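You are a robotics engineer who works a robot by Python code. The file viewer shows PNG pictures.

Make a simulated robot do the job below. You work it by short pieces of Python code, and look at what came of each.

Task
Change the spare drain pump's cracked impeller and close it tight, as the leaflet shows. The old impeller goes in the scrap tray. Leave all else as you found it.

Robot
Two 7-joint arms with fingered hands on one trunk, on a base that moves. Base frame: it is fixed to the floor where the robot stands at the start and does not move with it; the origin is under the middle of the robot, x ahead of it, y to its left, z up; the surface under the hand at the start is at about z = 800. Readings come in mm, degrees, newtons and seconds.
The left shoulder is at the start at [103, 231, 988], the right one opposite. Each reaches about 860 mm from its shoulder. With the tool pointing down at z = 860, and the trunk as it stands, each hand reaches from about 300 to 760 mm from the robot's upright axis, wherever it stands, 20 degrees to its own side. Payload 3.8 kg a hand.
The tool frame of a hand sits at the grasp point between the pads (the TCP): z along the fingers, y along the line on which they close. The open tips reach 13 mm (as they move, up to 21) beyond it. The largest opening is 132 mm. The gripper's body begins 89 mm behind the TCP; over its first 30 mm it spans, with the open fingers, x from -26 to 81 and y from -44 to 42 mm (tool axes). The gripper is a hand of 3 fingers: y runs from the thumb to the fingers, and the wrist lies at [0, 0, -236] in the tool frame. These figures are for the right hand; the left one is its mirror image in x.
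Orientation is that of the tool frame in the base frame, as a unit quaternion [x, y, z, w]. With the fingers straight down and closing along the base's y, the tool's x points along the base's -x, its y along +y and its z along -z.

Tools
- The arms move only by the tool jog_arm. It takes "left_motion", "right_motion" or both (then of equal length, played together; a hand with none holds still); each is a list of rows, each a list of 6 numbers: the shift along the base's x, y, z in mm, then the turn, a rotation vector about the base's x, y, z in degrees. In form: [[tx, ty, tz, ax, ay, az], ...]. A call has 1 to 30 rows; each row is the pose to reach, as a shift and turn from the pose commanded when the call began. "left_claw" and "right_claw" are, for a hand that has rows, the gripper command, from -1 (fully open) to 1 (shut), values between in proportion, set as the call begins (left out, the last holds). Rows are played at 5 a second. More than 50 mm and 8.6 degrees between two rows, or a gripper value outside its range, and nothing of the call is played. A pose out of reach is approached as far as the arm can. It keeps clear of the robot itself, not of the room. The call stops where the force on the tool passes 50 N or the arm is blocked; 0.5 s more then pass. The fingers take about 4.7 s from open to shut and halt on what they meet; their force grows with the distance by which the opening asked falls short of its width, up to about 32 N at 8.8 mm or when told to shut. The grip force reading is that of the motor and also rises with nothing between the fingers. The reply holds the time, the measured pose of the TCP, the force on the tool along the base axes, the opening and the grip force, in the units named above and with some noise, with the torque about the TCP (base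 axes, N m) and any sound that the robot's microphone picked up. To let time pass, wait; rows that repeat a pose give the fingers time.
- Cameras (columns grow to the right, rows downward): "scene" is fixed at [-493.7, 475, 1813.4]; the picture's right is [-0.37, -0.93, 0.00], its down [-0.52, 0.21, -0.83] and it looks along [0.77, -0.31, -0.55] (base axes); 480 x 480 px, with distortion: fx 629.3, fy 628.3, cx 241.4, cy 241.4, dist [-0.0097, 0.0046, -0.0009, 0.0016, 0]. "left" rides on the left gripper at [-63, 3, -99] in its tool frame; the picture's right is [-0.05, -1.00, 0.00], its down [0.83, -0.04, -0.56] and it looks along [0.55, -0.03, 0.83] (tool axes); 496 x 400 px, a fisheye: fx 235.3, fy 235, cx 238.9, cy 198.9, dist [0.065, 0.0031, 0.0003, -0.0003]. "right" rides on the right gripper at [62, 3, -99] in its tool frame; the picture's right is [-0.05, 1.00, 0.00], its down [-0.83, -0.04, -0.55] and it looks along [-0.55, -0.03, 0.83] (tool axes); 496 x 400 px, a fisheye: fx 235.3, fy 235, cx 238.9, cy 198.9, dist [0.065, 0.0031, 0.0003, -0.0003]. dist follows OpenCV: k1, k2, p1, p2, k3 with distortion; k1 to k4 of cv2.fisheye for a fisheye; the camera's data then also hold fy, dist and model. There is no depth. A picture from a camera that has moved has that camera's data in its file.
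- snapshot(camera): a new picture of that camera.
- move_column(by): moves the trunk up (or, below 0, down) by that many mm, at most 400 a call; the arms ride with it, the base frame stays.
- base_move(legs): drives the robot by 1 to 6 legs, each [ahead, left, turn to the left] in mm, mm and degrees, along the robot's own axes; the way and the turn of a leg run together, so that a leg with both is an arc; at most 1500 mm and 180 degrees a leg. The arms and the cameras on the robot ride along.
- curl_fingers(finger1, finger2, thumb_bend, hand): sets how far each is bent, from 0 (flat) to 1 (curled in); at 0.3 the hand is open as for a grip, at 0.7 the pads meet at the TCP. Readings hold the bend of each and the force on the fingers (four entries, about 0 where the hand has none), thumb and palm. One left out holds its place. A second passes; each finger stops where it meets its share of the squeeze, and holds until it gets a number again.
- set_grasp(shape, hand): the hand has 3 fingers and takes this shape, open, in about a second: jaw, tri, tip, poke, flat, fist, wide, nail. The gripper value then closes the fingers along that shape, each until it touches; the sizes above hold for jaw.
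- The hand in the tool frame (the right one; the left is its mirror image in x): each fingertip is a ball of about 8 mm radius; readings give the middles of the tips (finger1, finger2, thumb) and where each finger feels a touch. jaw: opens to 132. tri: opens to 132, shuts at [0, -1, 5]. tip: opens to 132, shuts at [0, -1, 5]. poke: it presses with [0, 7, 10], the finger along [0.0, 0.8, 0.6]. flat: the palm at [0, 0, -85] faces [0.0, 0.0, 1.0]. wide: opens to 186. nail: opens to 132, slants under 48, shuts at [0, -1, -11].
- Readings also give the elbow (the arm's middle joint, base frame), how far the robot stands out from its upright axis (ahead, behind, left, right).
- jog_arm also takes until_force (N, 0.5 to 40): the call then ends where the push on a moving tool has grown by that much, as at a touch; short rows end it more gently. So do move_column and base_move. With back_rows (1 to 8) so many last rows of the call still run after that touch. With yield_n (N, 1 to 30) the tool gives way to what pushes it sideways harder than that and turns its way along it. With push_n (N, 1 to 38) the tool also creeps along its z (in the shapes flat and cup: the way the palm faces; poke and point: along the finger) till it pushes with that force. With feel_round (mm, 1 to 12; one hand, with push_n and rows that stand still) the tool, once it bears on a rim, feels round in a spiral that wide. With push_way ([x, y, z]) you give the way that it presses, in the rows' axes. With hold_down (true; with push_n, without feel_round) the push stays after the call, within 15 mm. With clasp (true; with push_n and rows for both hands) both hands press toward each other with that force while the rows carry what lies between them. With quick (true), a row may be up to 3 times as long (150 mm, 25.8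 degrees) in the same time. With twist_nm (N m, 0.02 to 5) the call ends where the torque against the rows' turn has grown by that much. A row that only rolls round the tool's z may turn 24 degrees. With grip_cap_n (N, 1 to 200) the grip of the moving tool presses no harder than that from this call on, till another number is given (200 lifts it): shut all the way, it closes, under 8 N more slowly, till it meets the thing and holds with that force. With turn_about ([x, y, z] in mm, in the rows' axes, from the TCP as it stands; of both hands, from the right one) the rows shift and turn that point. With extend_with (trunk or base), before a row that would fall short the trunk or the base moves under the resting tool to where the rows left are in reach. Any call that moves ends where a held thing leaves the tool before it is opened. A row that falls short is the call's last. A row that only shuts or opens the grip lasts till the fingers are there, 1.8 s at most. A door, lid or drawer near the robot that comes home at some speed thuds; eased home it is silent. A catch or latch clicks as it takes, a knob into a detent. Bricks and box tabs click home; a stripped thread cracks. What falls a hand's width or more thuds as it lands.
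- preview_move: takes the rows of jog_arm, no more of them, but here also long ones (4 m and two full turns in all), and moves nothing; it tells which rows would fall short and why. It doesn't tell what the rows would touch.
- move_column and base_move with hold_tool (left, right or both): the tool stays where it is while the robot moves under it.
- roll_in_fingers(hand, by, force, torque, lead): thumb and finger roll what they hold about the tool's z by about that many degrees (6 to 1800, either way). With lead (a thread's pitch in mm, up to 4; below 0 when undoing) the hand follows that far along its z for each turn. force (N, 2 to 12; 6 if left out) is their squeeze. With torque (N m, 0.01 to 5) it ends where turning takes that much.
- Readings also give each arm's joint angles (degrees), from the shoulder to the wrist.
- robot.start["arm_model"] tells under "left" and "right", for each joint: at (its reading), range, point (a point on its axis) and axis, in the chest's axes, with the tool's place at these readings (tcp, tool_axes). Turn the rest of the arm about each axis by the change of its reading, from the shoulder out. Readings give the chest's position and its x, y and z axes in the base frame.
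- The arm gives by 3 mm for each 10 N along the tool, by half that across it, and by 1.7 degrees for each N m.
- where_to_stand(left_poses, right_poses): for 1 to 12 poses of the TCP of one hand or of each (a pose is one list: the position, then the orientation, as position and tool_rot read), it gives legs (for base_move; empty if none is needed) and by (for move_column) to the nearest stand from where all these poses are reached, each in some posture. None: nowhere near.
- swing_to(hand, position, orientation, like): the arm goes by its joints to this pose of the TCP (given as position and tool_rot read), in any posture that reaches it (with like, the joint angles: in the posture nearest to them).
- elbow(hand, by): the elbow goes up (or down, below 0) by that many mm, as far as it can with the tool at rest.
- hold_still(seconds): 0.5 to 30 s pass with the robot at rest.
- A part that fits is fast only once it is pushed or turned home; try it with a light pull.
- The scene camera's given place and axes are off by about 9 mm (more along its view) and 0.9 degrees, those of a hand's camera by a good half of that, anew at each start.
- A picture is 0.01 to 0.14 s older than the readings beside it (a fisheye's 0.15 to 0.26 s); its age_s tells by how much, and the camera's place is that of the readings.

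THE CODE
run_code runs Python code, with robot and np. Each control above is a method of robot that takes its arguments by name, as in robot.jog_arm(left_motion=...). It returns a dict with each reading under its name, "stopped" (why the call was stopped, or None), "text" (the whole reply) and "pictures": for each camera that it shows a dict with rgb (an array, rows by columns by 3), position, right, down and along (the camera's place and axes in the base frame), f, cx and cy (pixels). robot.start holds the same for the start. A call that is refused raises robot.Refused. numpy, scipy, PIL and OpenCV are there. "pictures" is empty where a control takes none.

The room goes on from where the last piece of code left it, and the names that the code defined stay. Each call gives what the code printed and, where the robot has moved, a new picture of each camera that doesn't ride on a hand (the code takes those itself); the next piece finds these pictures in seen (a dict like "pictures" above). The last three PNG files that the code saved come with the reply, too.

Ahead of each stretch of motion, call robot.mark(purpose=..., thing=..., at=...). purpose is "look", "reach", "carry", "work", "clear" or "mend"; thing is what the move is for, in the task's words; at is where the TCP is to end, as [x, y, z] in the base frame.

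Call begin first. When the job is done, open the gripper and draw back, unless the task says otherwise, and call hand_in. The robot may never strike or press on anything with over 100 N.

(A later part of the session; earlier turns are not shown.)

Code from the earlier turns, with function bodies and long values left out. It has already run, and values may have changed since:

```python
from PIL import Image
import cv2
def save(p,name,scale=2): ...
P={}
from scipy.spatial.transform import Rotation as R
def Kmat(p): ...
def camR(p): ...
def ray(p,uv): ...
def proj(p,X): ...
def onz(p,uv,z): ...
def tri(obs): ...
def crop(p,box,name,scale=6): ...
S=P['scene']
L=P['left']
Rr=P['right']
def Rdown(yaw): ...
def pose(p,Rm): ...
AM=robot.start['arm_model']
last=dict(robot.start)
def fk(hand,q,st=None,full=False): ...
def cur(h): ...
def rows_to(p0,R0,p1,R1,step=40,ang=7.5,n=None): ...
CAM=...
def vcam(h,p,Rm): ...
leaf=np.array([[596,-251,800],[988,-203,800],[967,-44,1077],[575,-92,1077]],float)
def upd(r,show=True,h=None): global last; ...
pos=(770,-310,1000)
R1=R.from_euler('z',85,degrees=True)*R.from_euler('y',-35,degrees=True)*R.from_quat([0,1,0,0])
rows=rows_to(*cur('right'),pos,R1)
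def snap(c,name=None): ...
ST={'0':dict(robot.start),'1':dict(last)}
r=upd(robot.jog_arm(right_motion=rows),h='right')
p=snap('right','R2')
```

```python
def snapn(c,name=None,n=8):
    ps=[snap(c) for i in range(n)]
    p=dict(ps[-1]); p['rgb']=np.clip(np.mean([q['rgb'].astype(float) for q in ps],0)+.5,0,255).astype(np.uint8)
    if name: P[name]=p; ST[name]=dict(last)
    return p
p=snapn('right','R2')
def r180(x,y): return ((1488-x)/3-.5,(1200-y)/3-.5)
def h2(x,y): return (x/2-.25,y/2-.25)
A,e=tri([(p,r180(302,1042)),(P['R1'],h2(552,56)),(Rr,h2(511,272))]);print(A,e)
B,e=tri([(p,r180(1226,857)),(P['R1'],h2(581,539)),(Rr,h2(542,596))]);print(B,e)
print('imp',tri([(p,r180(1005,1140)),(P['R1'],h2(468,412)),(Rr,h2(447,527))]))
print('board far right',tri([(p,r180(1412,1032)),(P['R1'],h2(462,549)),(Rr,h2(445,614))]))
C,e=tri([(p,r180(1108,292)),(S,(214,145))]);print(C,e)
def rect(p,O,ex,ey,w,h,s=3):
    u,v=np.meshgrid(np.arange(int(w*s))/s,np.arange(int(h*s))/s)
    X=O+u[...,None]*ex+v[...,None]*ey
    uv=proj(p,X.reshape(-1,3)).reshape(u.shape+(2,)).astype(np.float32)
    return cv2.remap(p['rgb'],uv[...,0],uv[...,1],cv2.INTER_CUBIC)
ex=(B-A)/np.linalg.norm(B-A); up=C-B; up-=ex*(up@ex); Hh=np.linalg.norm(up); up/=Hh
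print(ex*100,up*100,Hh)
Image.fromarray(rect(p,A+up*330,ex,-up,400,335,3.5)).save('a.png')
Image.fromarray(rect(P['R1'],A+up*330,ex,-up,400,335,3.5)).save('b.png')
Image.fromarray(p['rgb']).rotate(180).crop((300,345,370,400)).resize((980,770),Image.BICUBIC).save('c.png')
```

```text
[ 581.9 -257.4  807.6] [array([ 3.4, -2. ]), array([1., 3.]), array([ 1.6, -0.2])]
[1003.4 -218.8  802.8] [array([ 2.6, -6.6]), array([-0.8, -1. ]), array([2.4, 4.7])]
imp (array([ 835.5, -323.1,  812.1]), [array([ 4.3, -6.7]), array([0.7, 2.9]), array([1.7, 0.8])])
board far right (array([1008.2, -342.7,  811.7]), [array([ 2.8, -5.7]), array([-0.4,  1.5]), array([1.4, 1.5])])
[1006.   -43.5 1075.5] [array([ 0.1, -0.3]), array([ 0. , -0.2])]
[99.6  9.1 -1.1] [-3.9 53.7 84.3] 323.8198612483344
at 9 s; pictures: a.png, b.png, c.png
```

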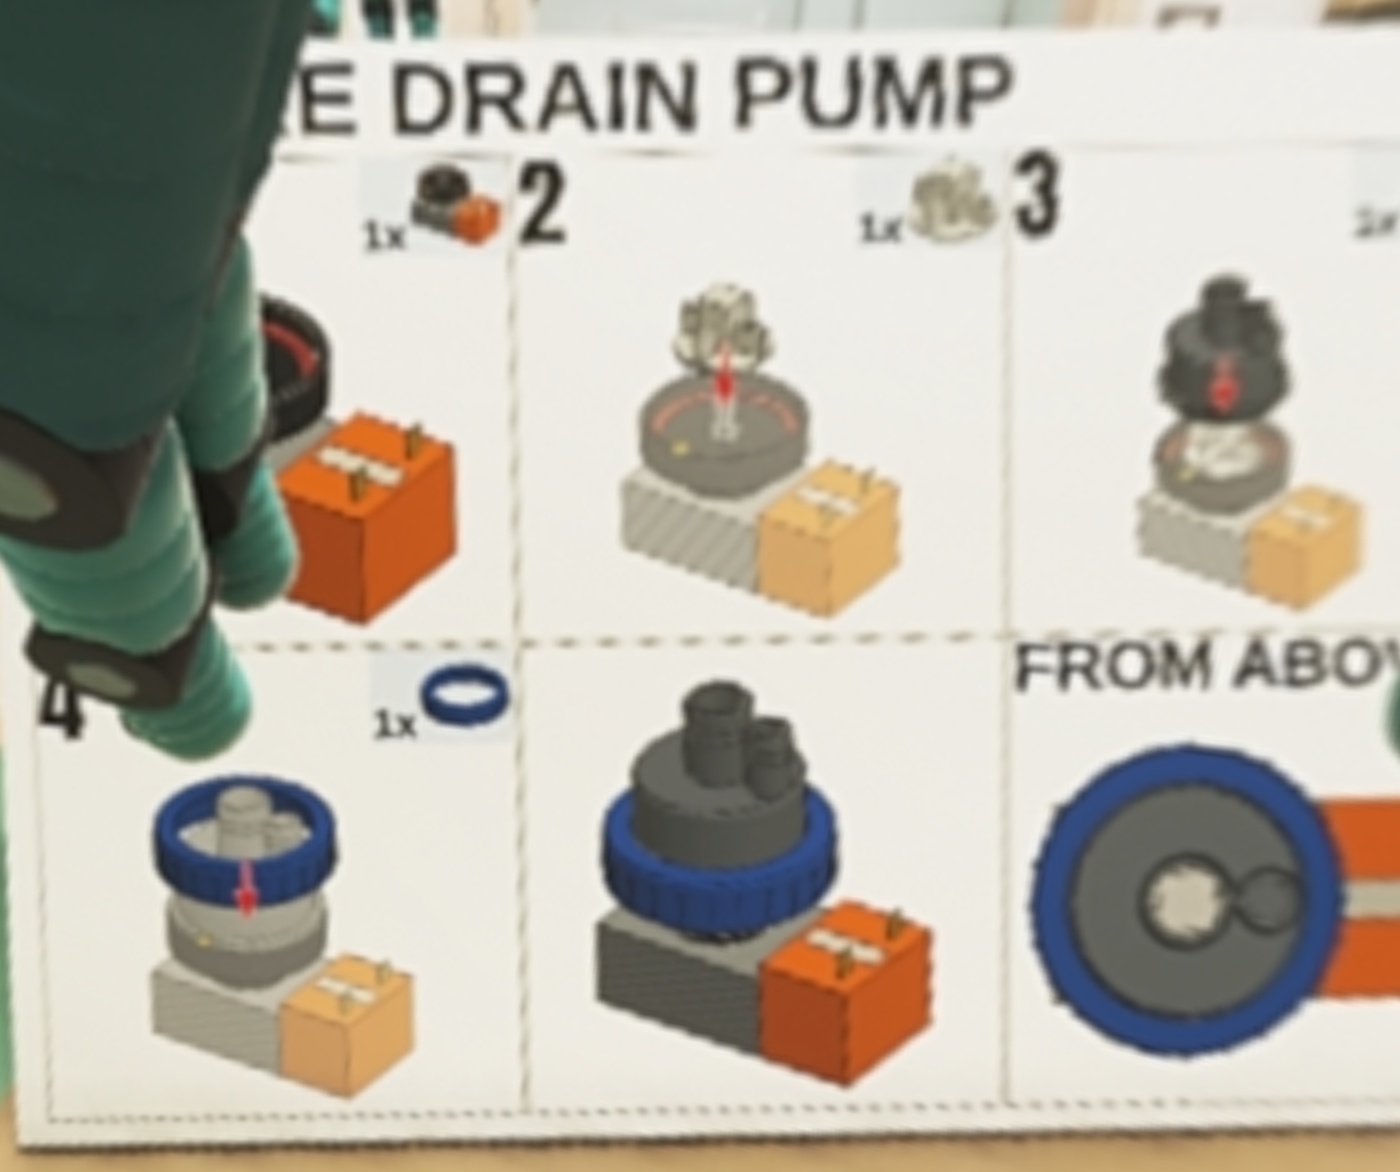

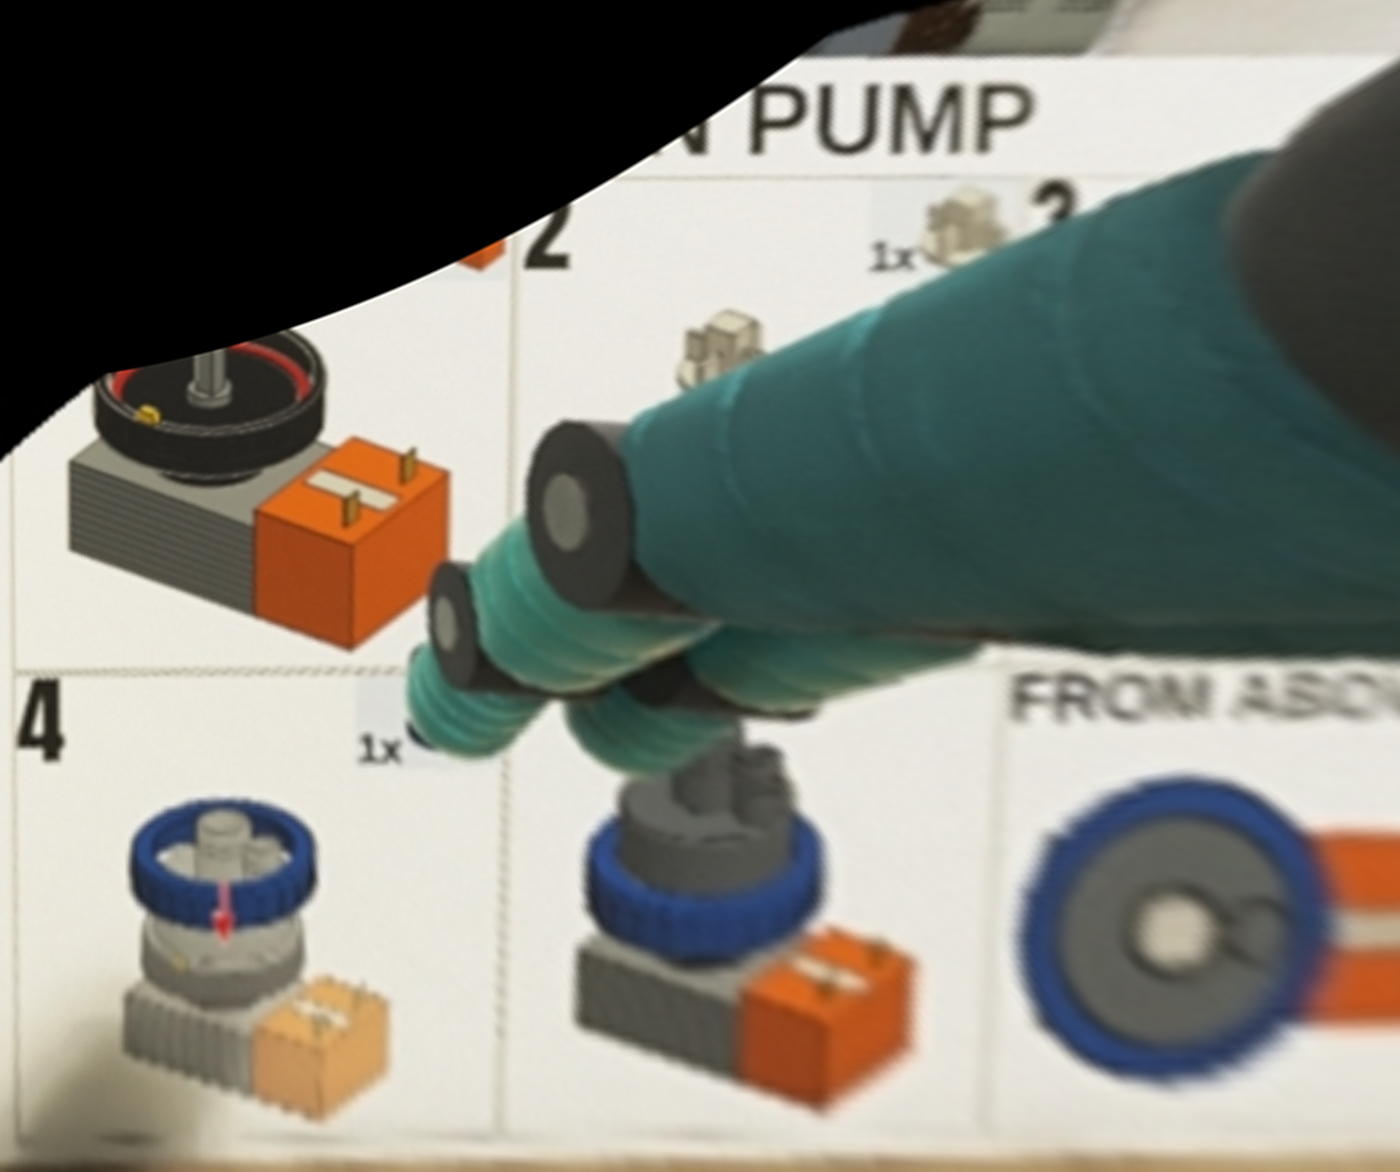

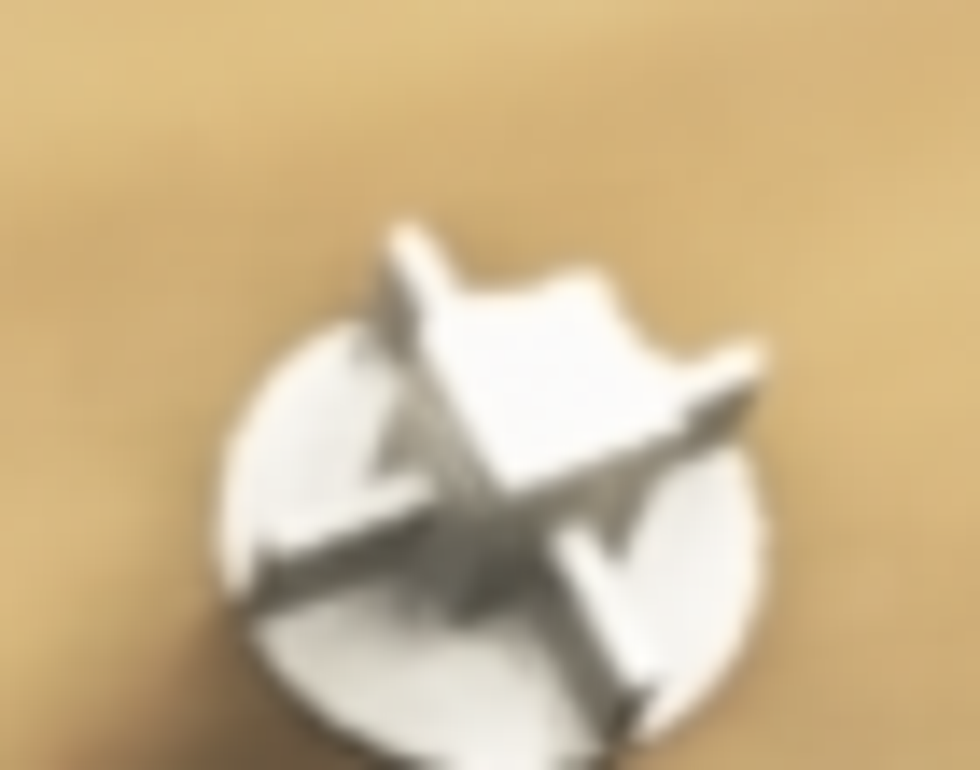

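```python
Image.fromarray(P['R1']['rgb']).crop((420,50,496,170)).rotate(90,expand=True).resize((1200,760),Image.BICUBIC).save('a.png')
Image.fromarray(P['R2']['rgb']).rotate(180).crop((210,105,310,190)).resize((1200,1020),Image.BICUBIC).save('b.png')
Image.fromarray(P['R1']['rgb']).crop((415,235,470,335)).rotate(90,expand=True).resize((1200,660),Image.BICUBIC).save('c.png')
```

```text
at 9 s; pictures: a.png, b.png, c.png
```

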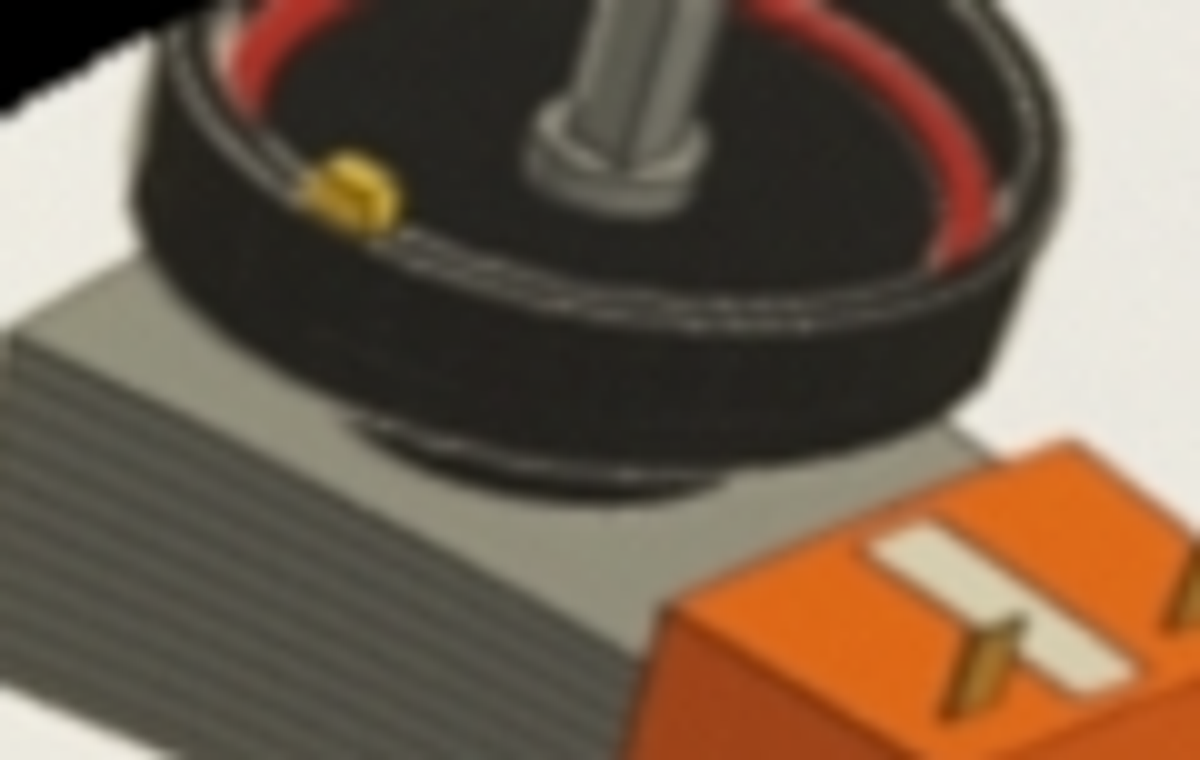

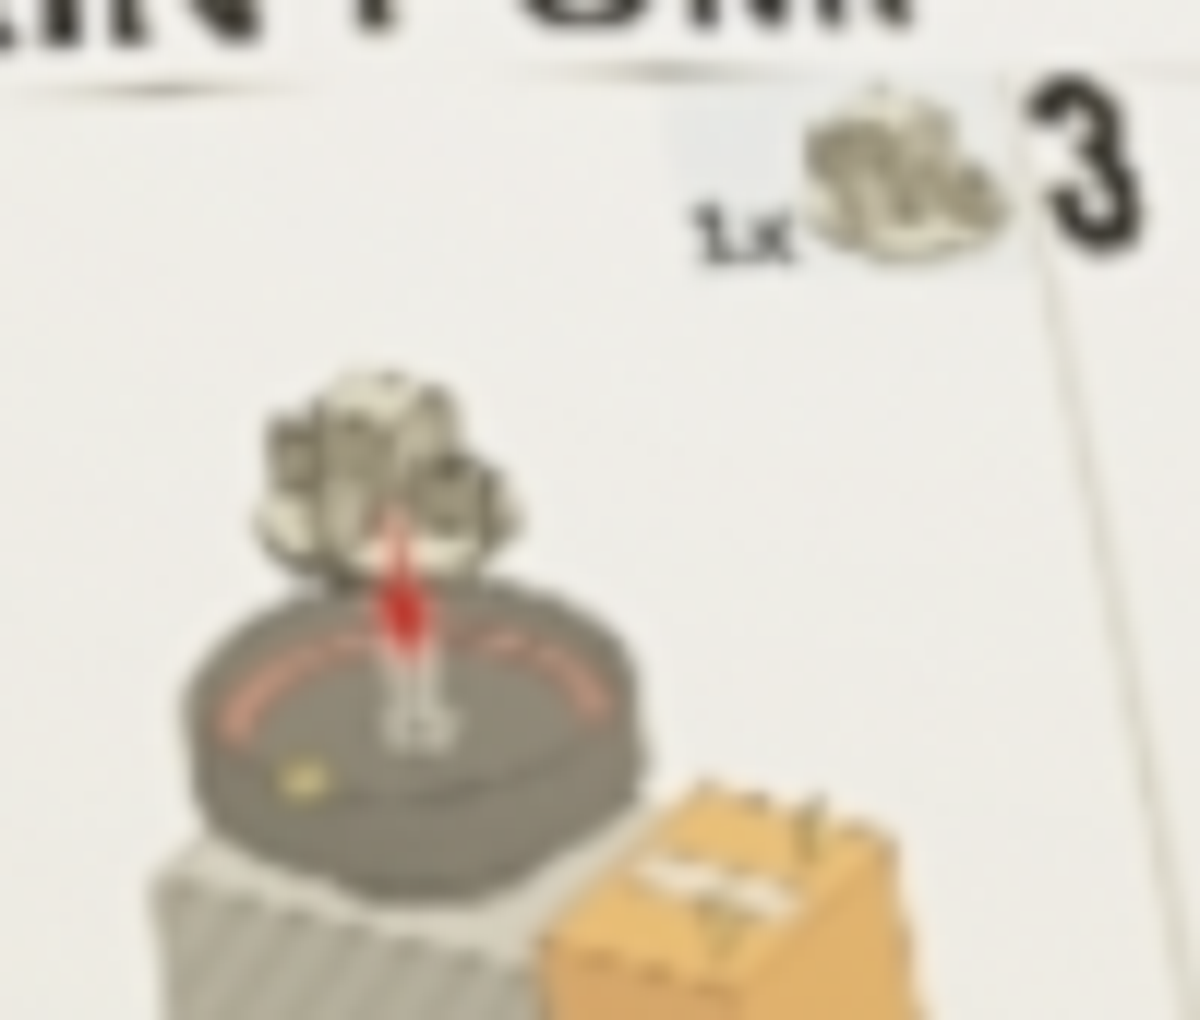

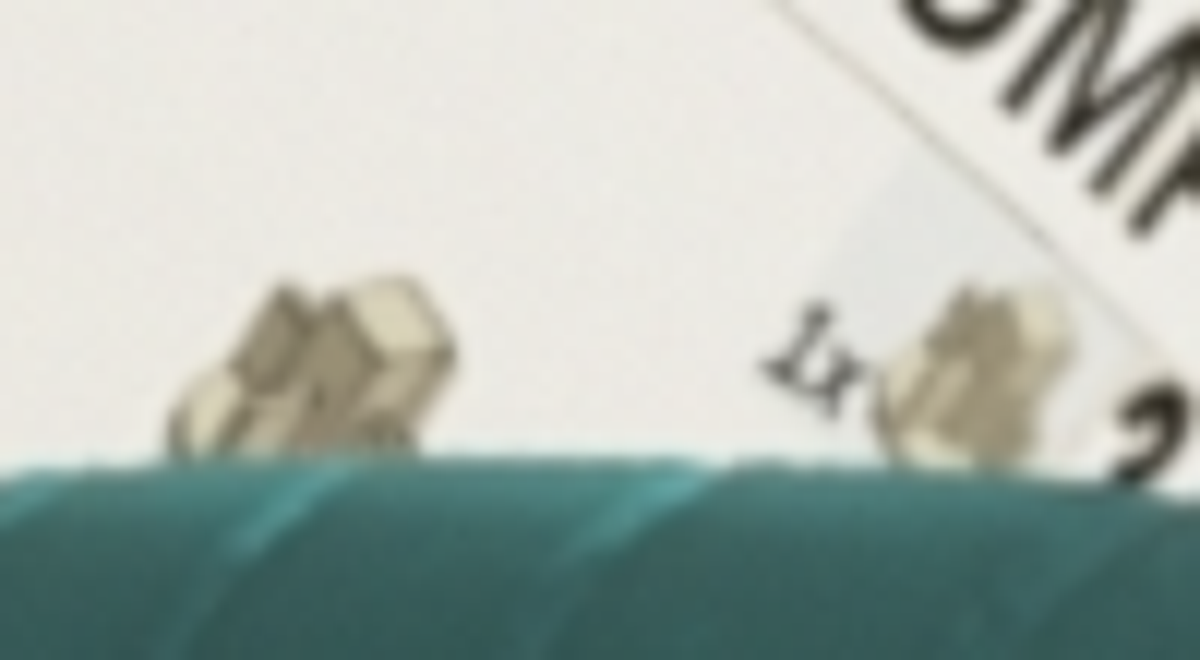

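```python
from scipy.optimize import least_squares
P['R0']=Rr;P['L0']=L;P['S0']=S
for k in P: P[k]['cam']={'R':'right','L':'left','S':'scene','r':'right','l':'left','s':'scene'}[k[0]]
CAL={'right':np.zeros(6),'left':np.zeros(6),'scene':np.zeros(6)}
def cal(p,c=None):
    if isinstance(p,str): p=P[p]
    c=CAL[p['cam']] if c is None else c
    M=camR(p); U,_,Vt=np.linalg.svd(M); M=U@Vt
    d=dict(p); d['position']=p['position']+M@c[:3]
    M2=M@R.from_rotvec(c[3:6],degrees=True).as_matrix()
    d['right'],d['down'],d['along']=M2.T
    return d
def snap(c,name=None):
    p=robot.snapshot(camera=c)['pictures'][c]; p['cam']=c
    if name: P[name]=p
    return p
def grid(p,box,name,scale=6,pts=None,step=10,lines=None):
    if isinstance(p,str): p=P[p]
    im=np.array(Image.fromarray(p['rgb']).crop(box).resize(((box[2]-box[0])*scale,(box[3]-box[1])*scale),Image.BICUBIC))
    f=lambda u,v:(int(round((u-box[0]+.5)*scale-.5)),int(round((v-box[1]+.5)*scale-.5)))
    if step:
        for u in range(-(-box[0]//step)*step,box[2],step):
            for v in range(-(-box[1]//step)*step,box[3],step):
                cv2.drawMarker(im,f(u,v),(255,0,255),cv2.MARKER_CROSS,5,1)
            cv2.putText(im,str(u),(f(u,0)[0]-12,12),0,0.4,(255,0,255),1)
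        for v in range(-(-box[1]//step)*step,box[3],step): cv2.putText(im,str(v),(0,f(0,v)[1]+4),0,0.4,(255,0,255),1)
    if pts is not None:
        for u,v in pts: cv2.circle(im,f(u,v),2,(255,0,0),-1)
    if lines is not None:
        for l in lines: cv2.polylines(im,[np.array([f(u,v) for u,v in l],np.int32)],False,(255,0,0),1,cv2.LINE_AA)
    if name: Image.fromarray(im).save(name)
    return im
grid('R0',(90,40,290,200),'a.png',6)
grid('R0',(190,220,340,390),'b.png',6)
grid('R1',(110,0,310,290),'c.png',4)
print(robot.snapshot(camera='right').keys())
```

```text
dict_keys(['stopped', 'text', 'taken', 'pictures'])
at 9 s; pictures: a.png, b.png, c.png
```

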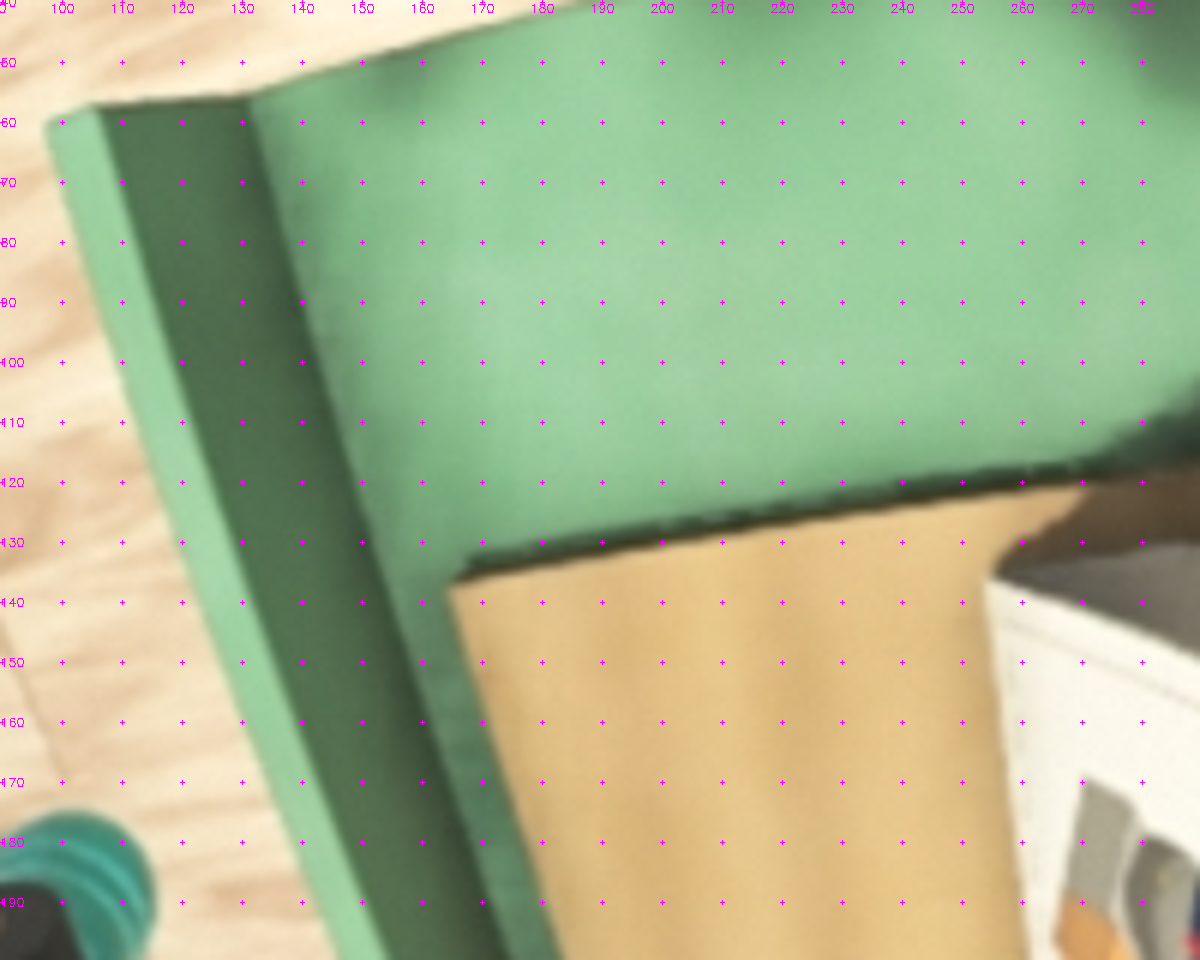

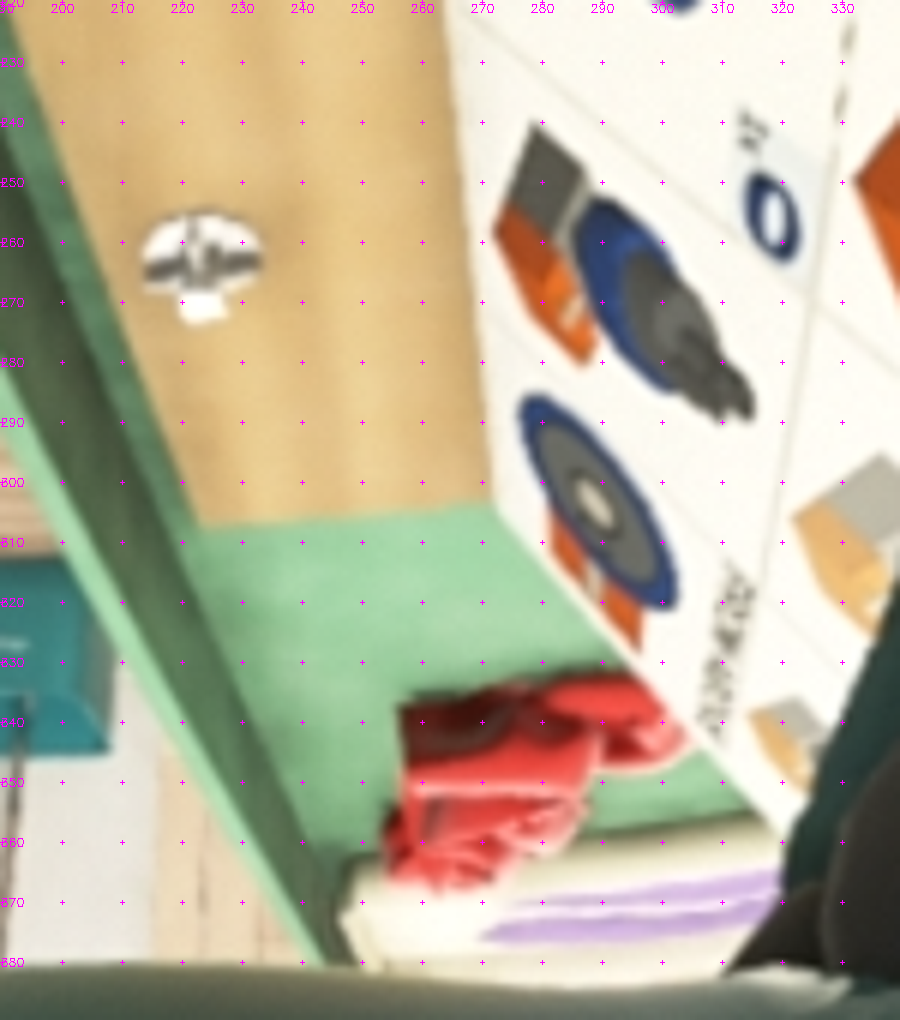

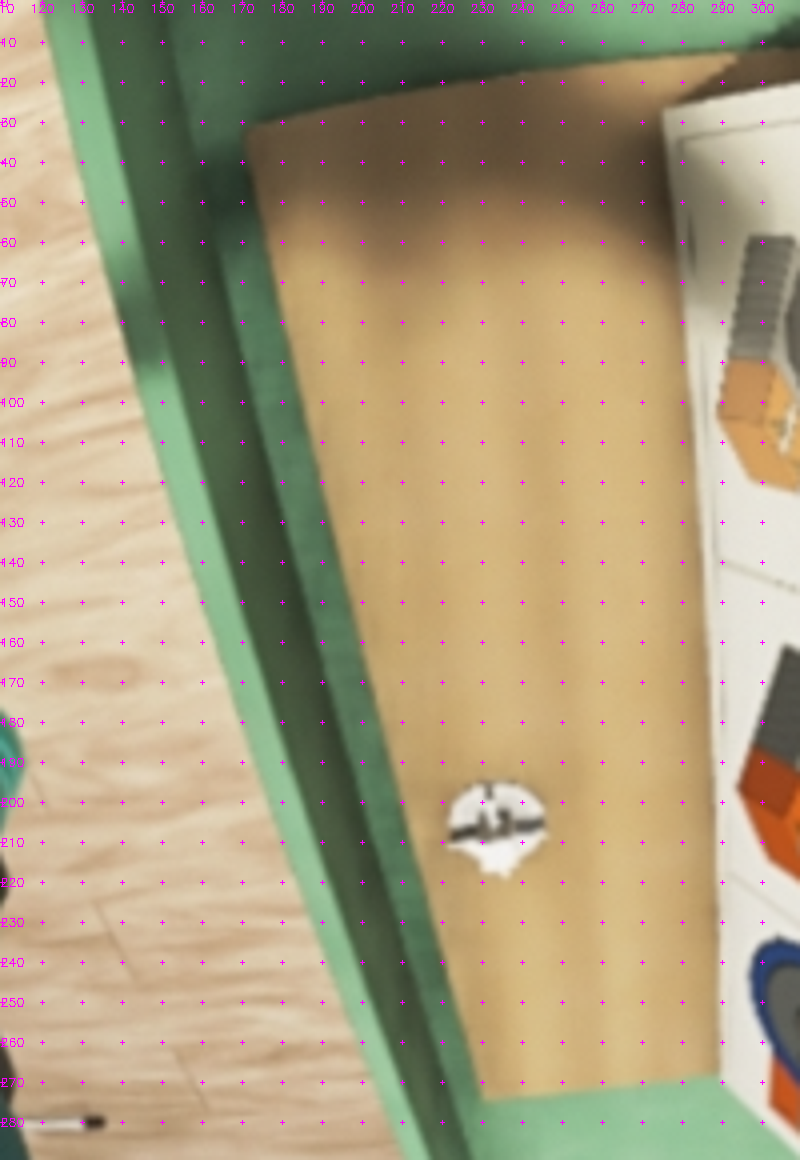

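```python
grid('R2',(0,0,250,210),'a.png',5)
grid('R2',(230,0,440,230),'b.png',5)
grid('S0',(180,190,440,400),'c.png',5)
```

```text
at 9 s; pictures: a.png, b.png, c.png
```

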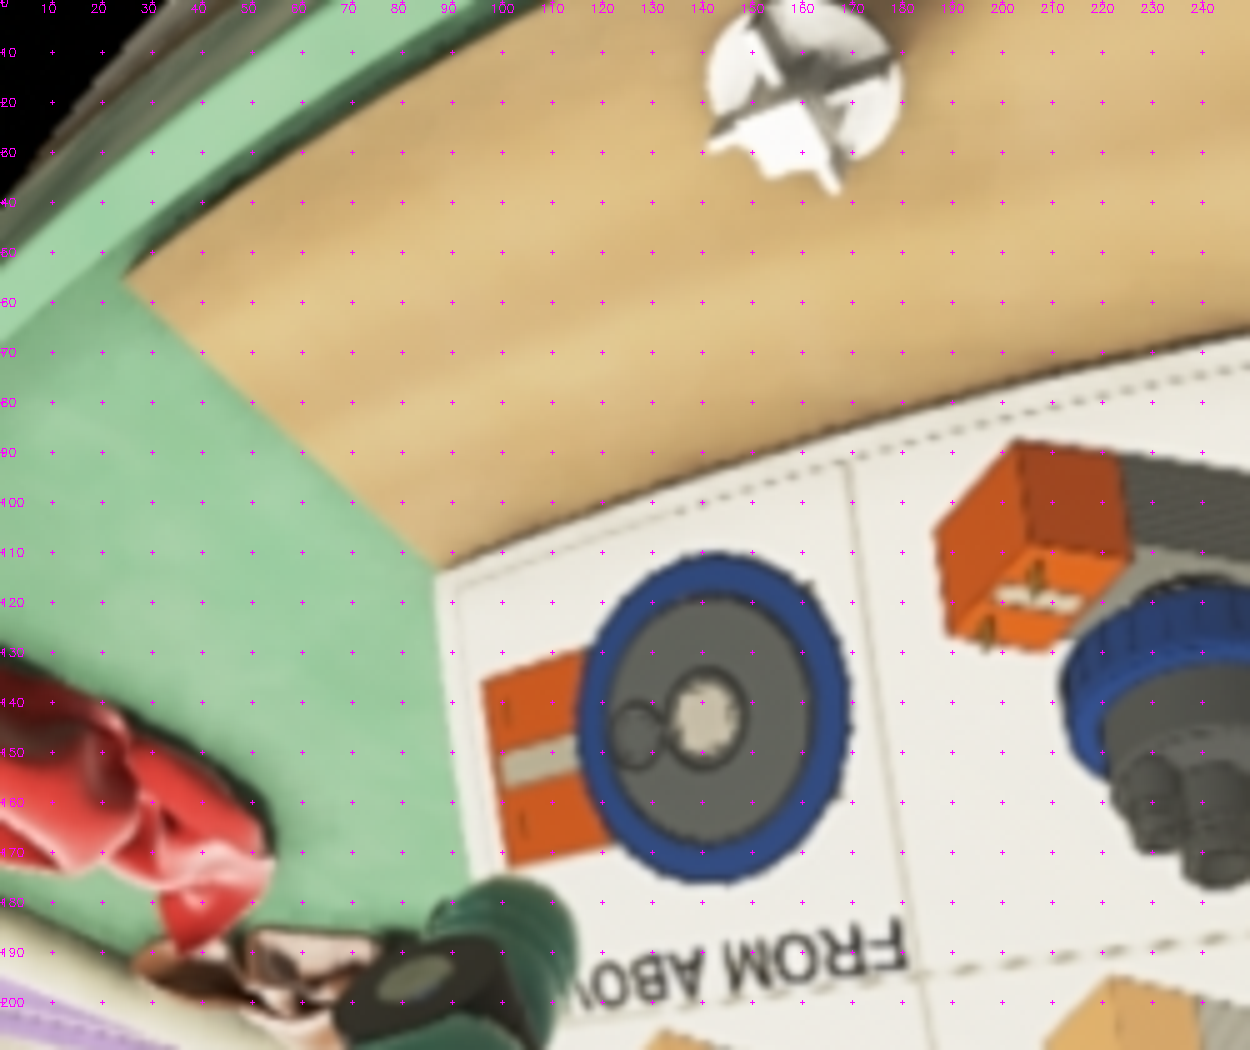

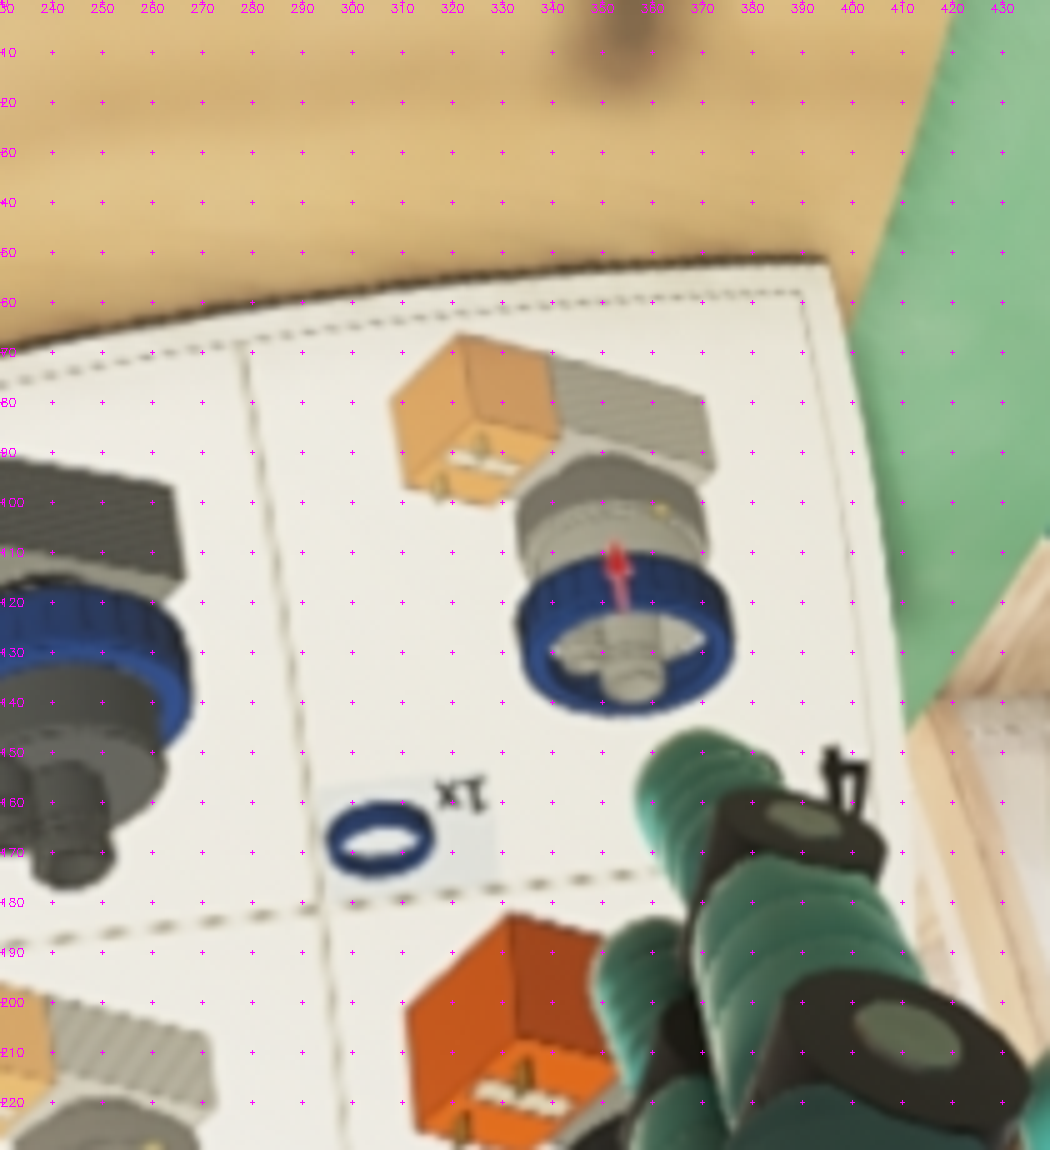

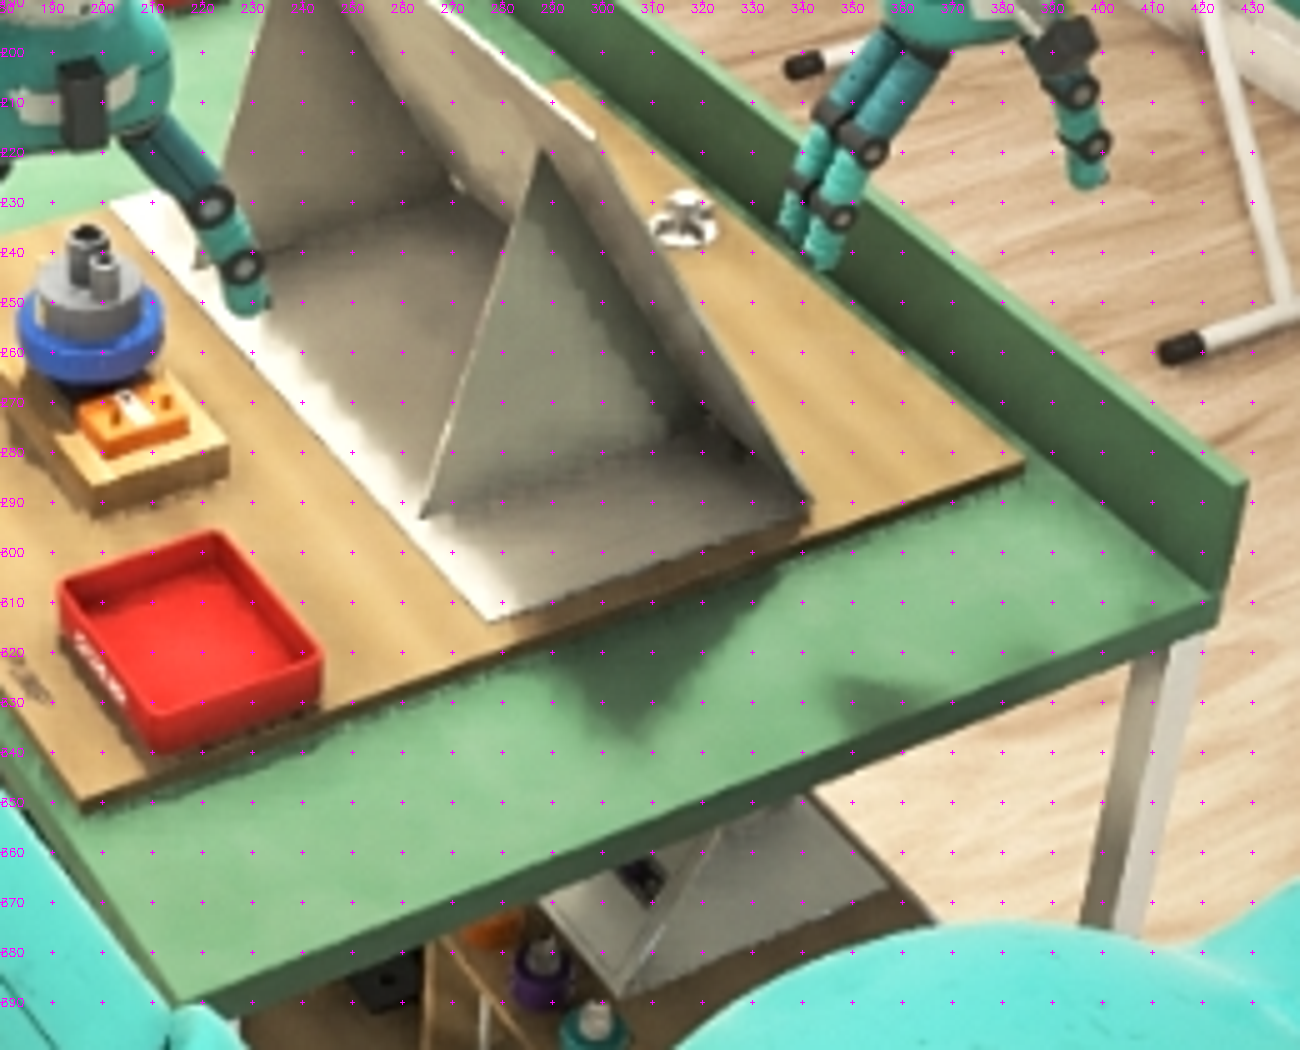

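```python
grid('L0',(220,0,496,200),'a.png',5)
grid('L1',(200,0,496,230),'b.png',5)
grid('R1',(280,20,450,330),'c.png',4)
```

```text
at 9 s; pictures: a.png, b.png, c.png
```

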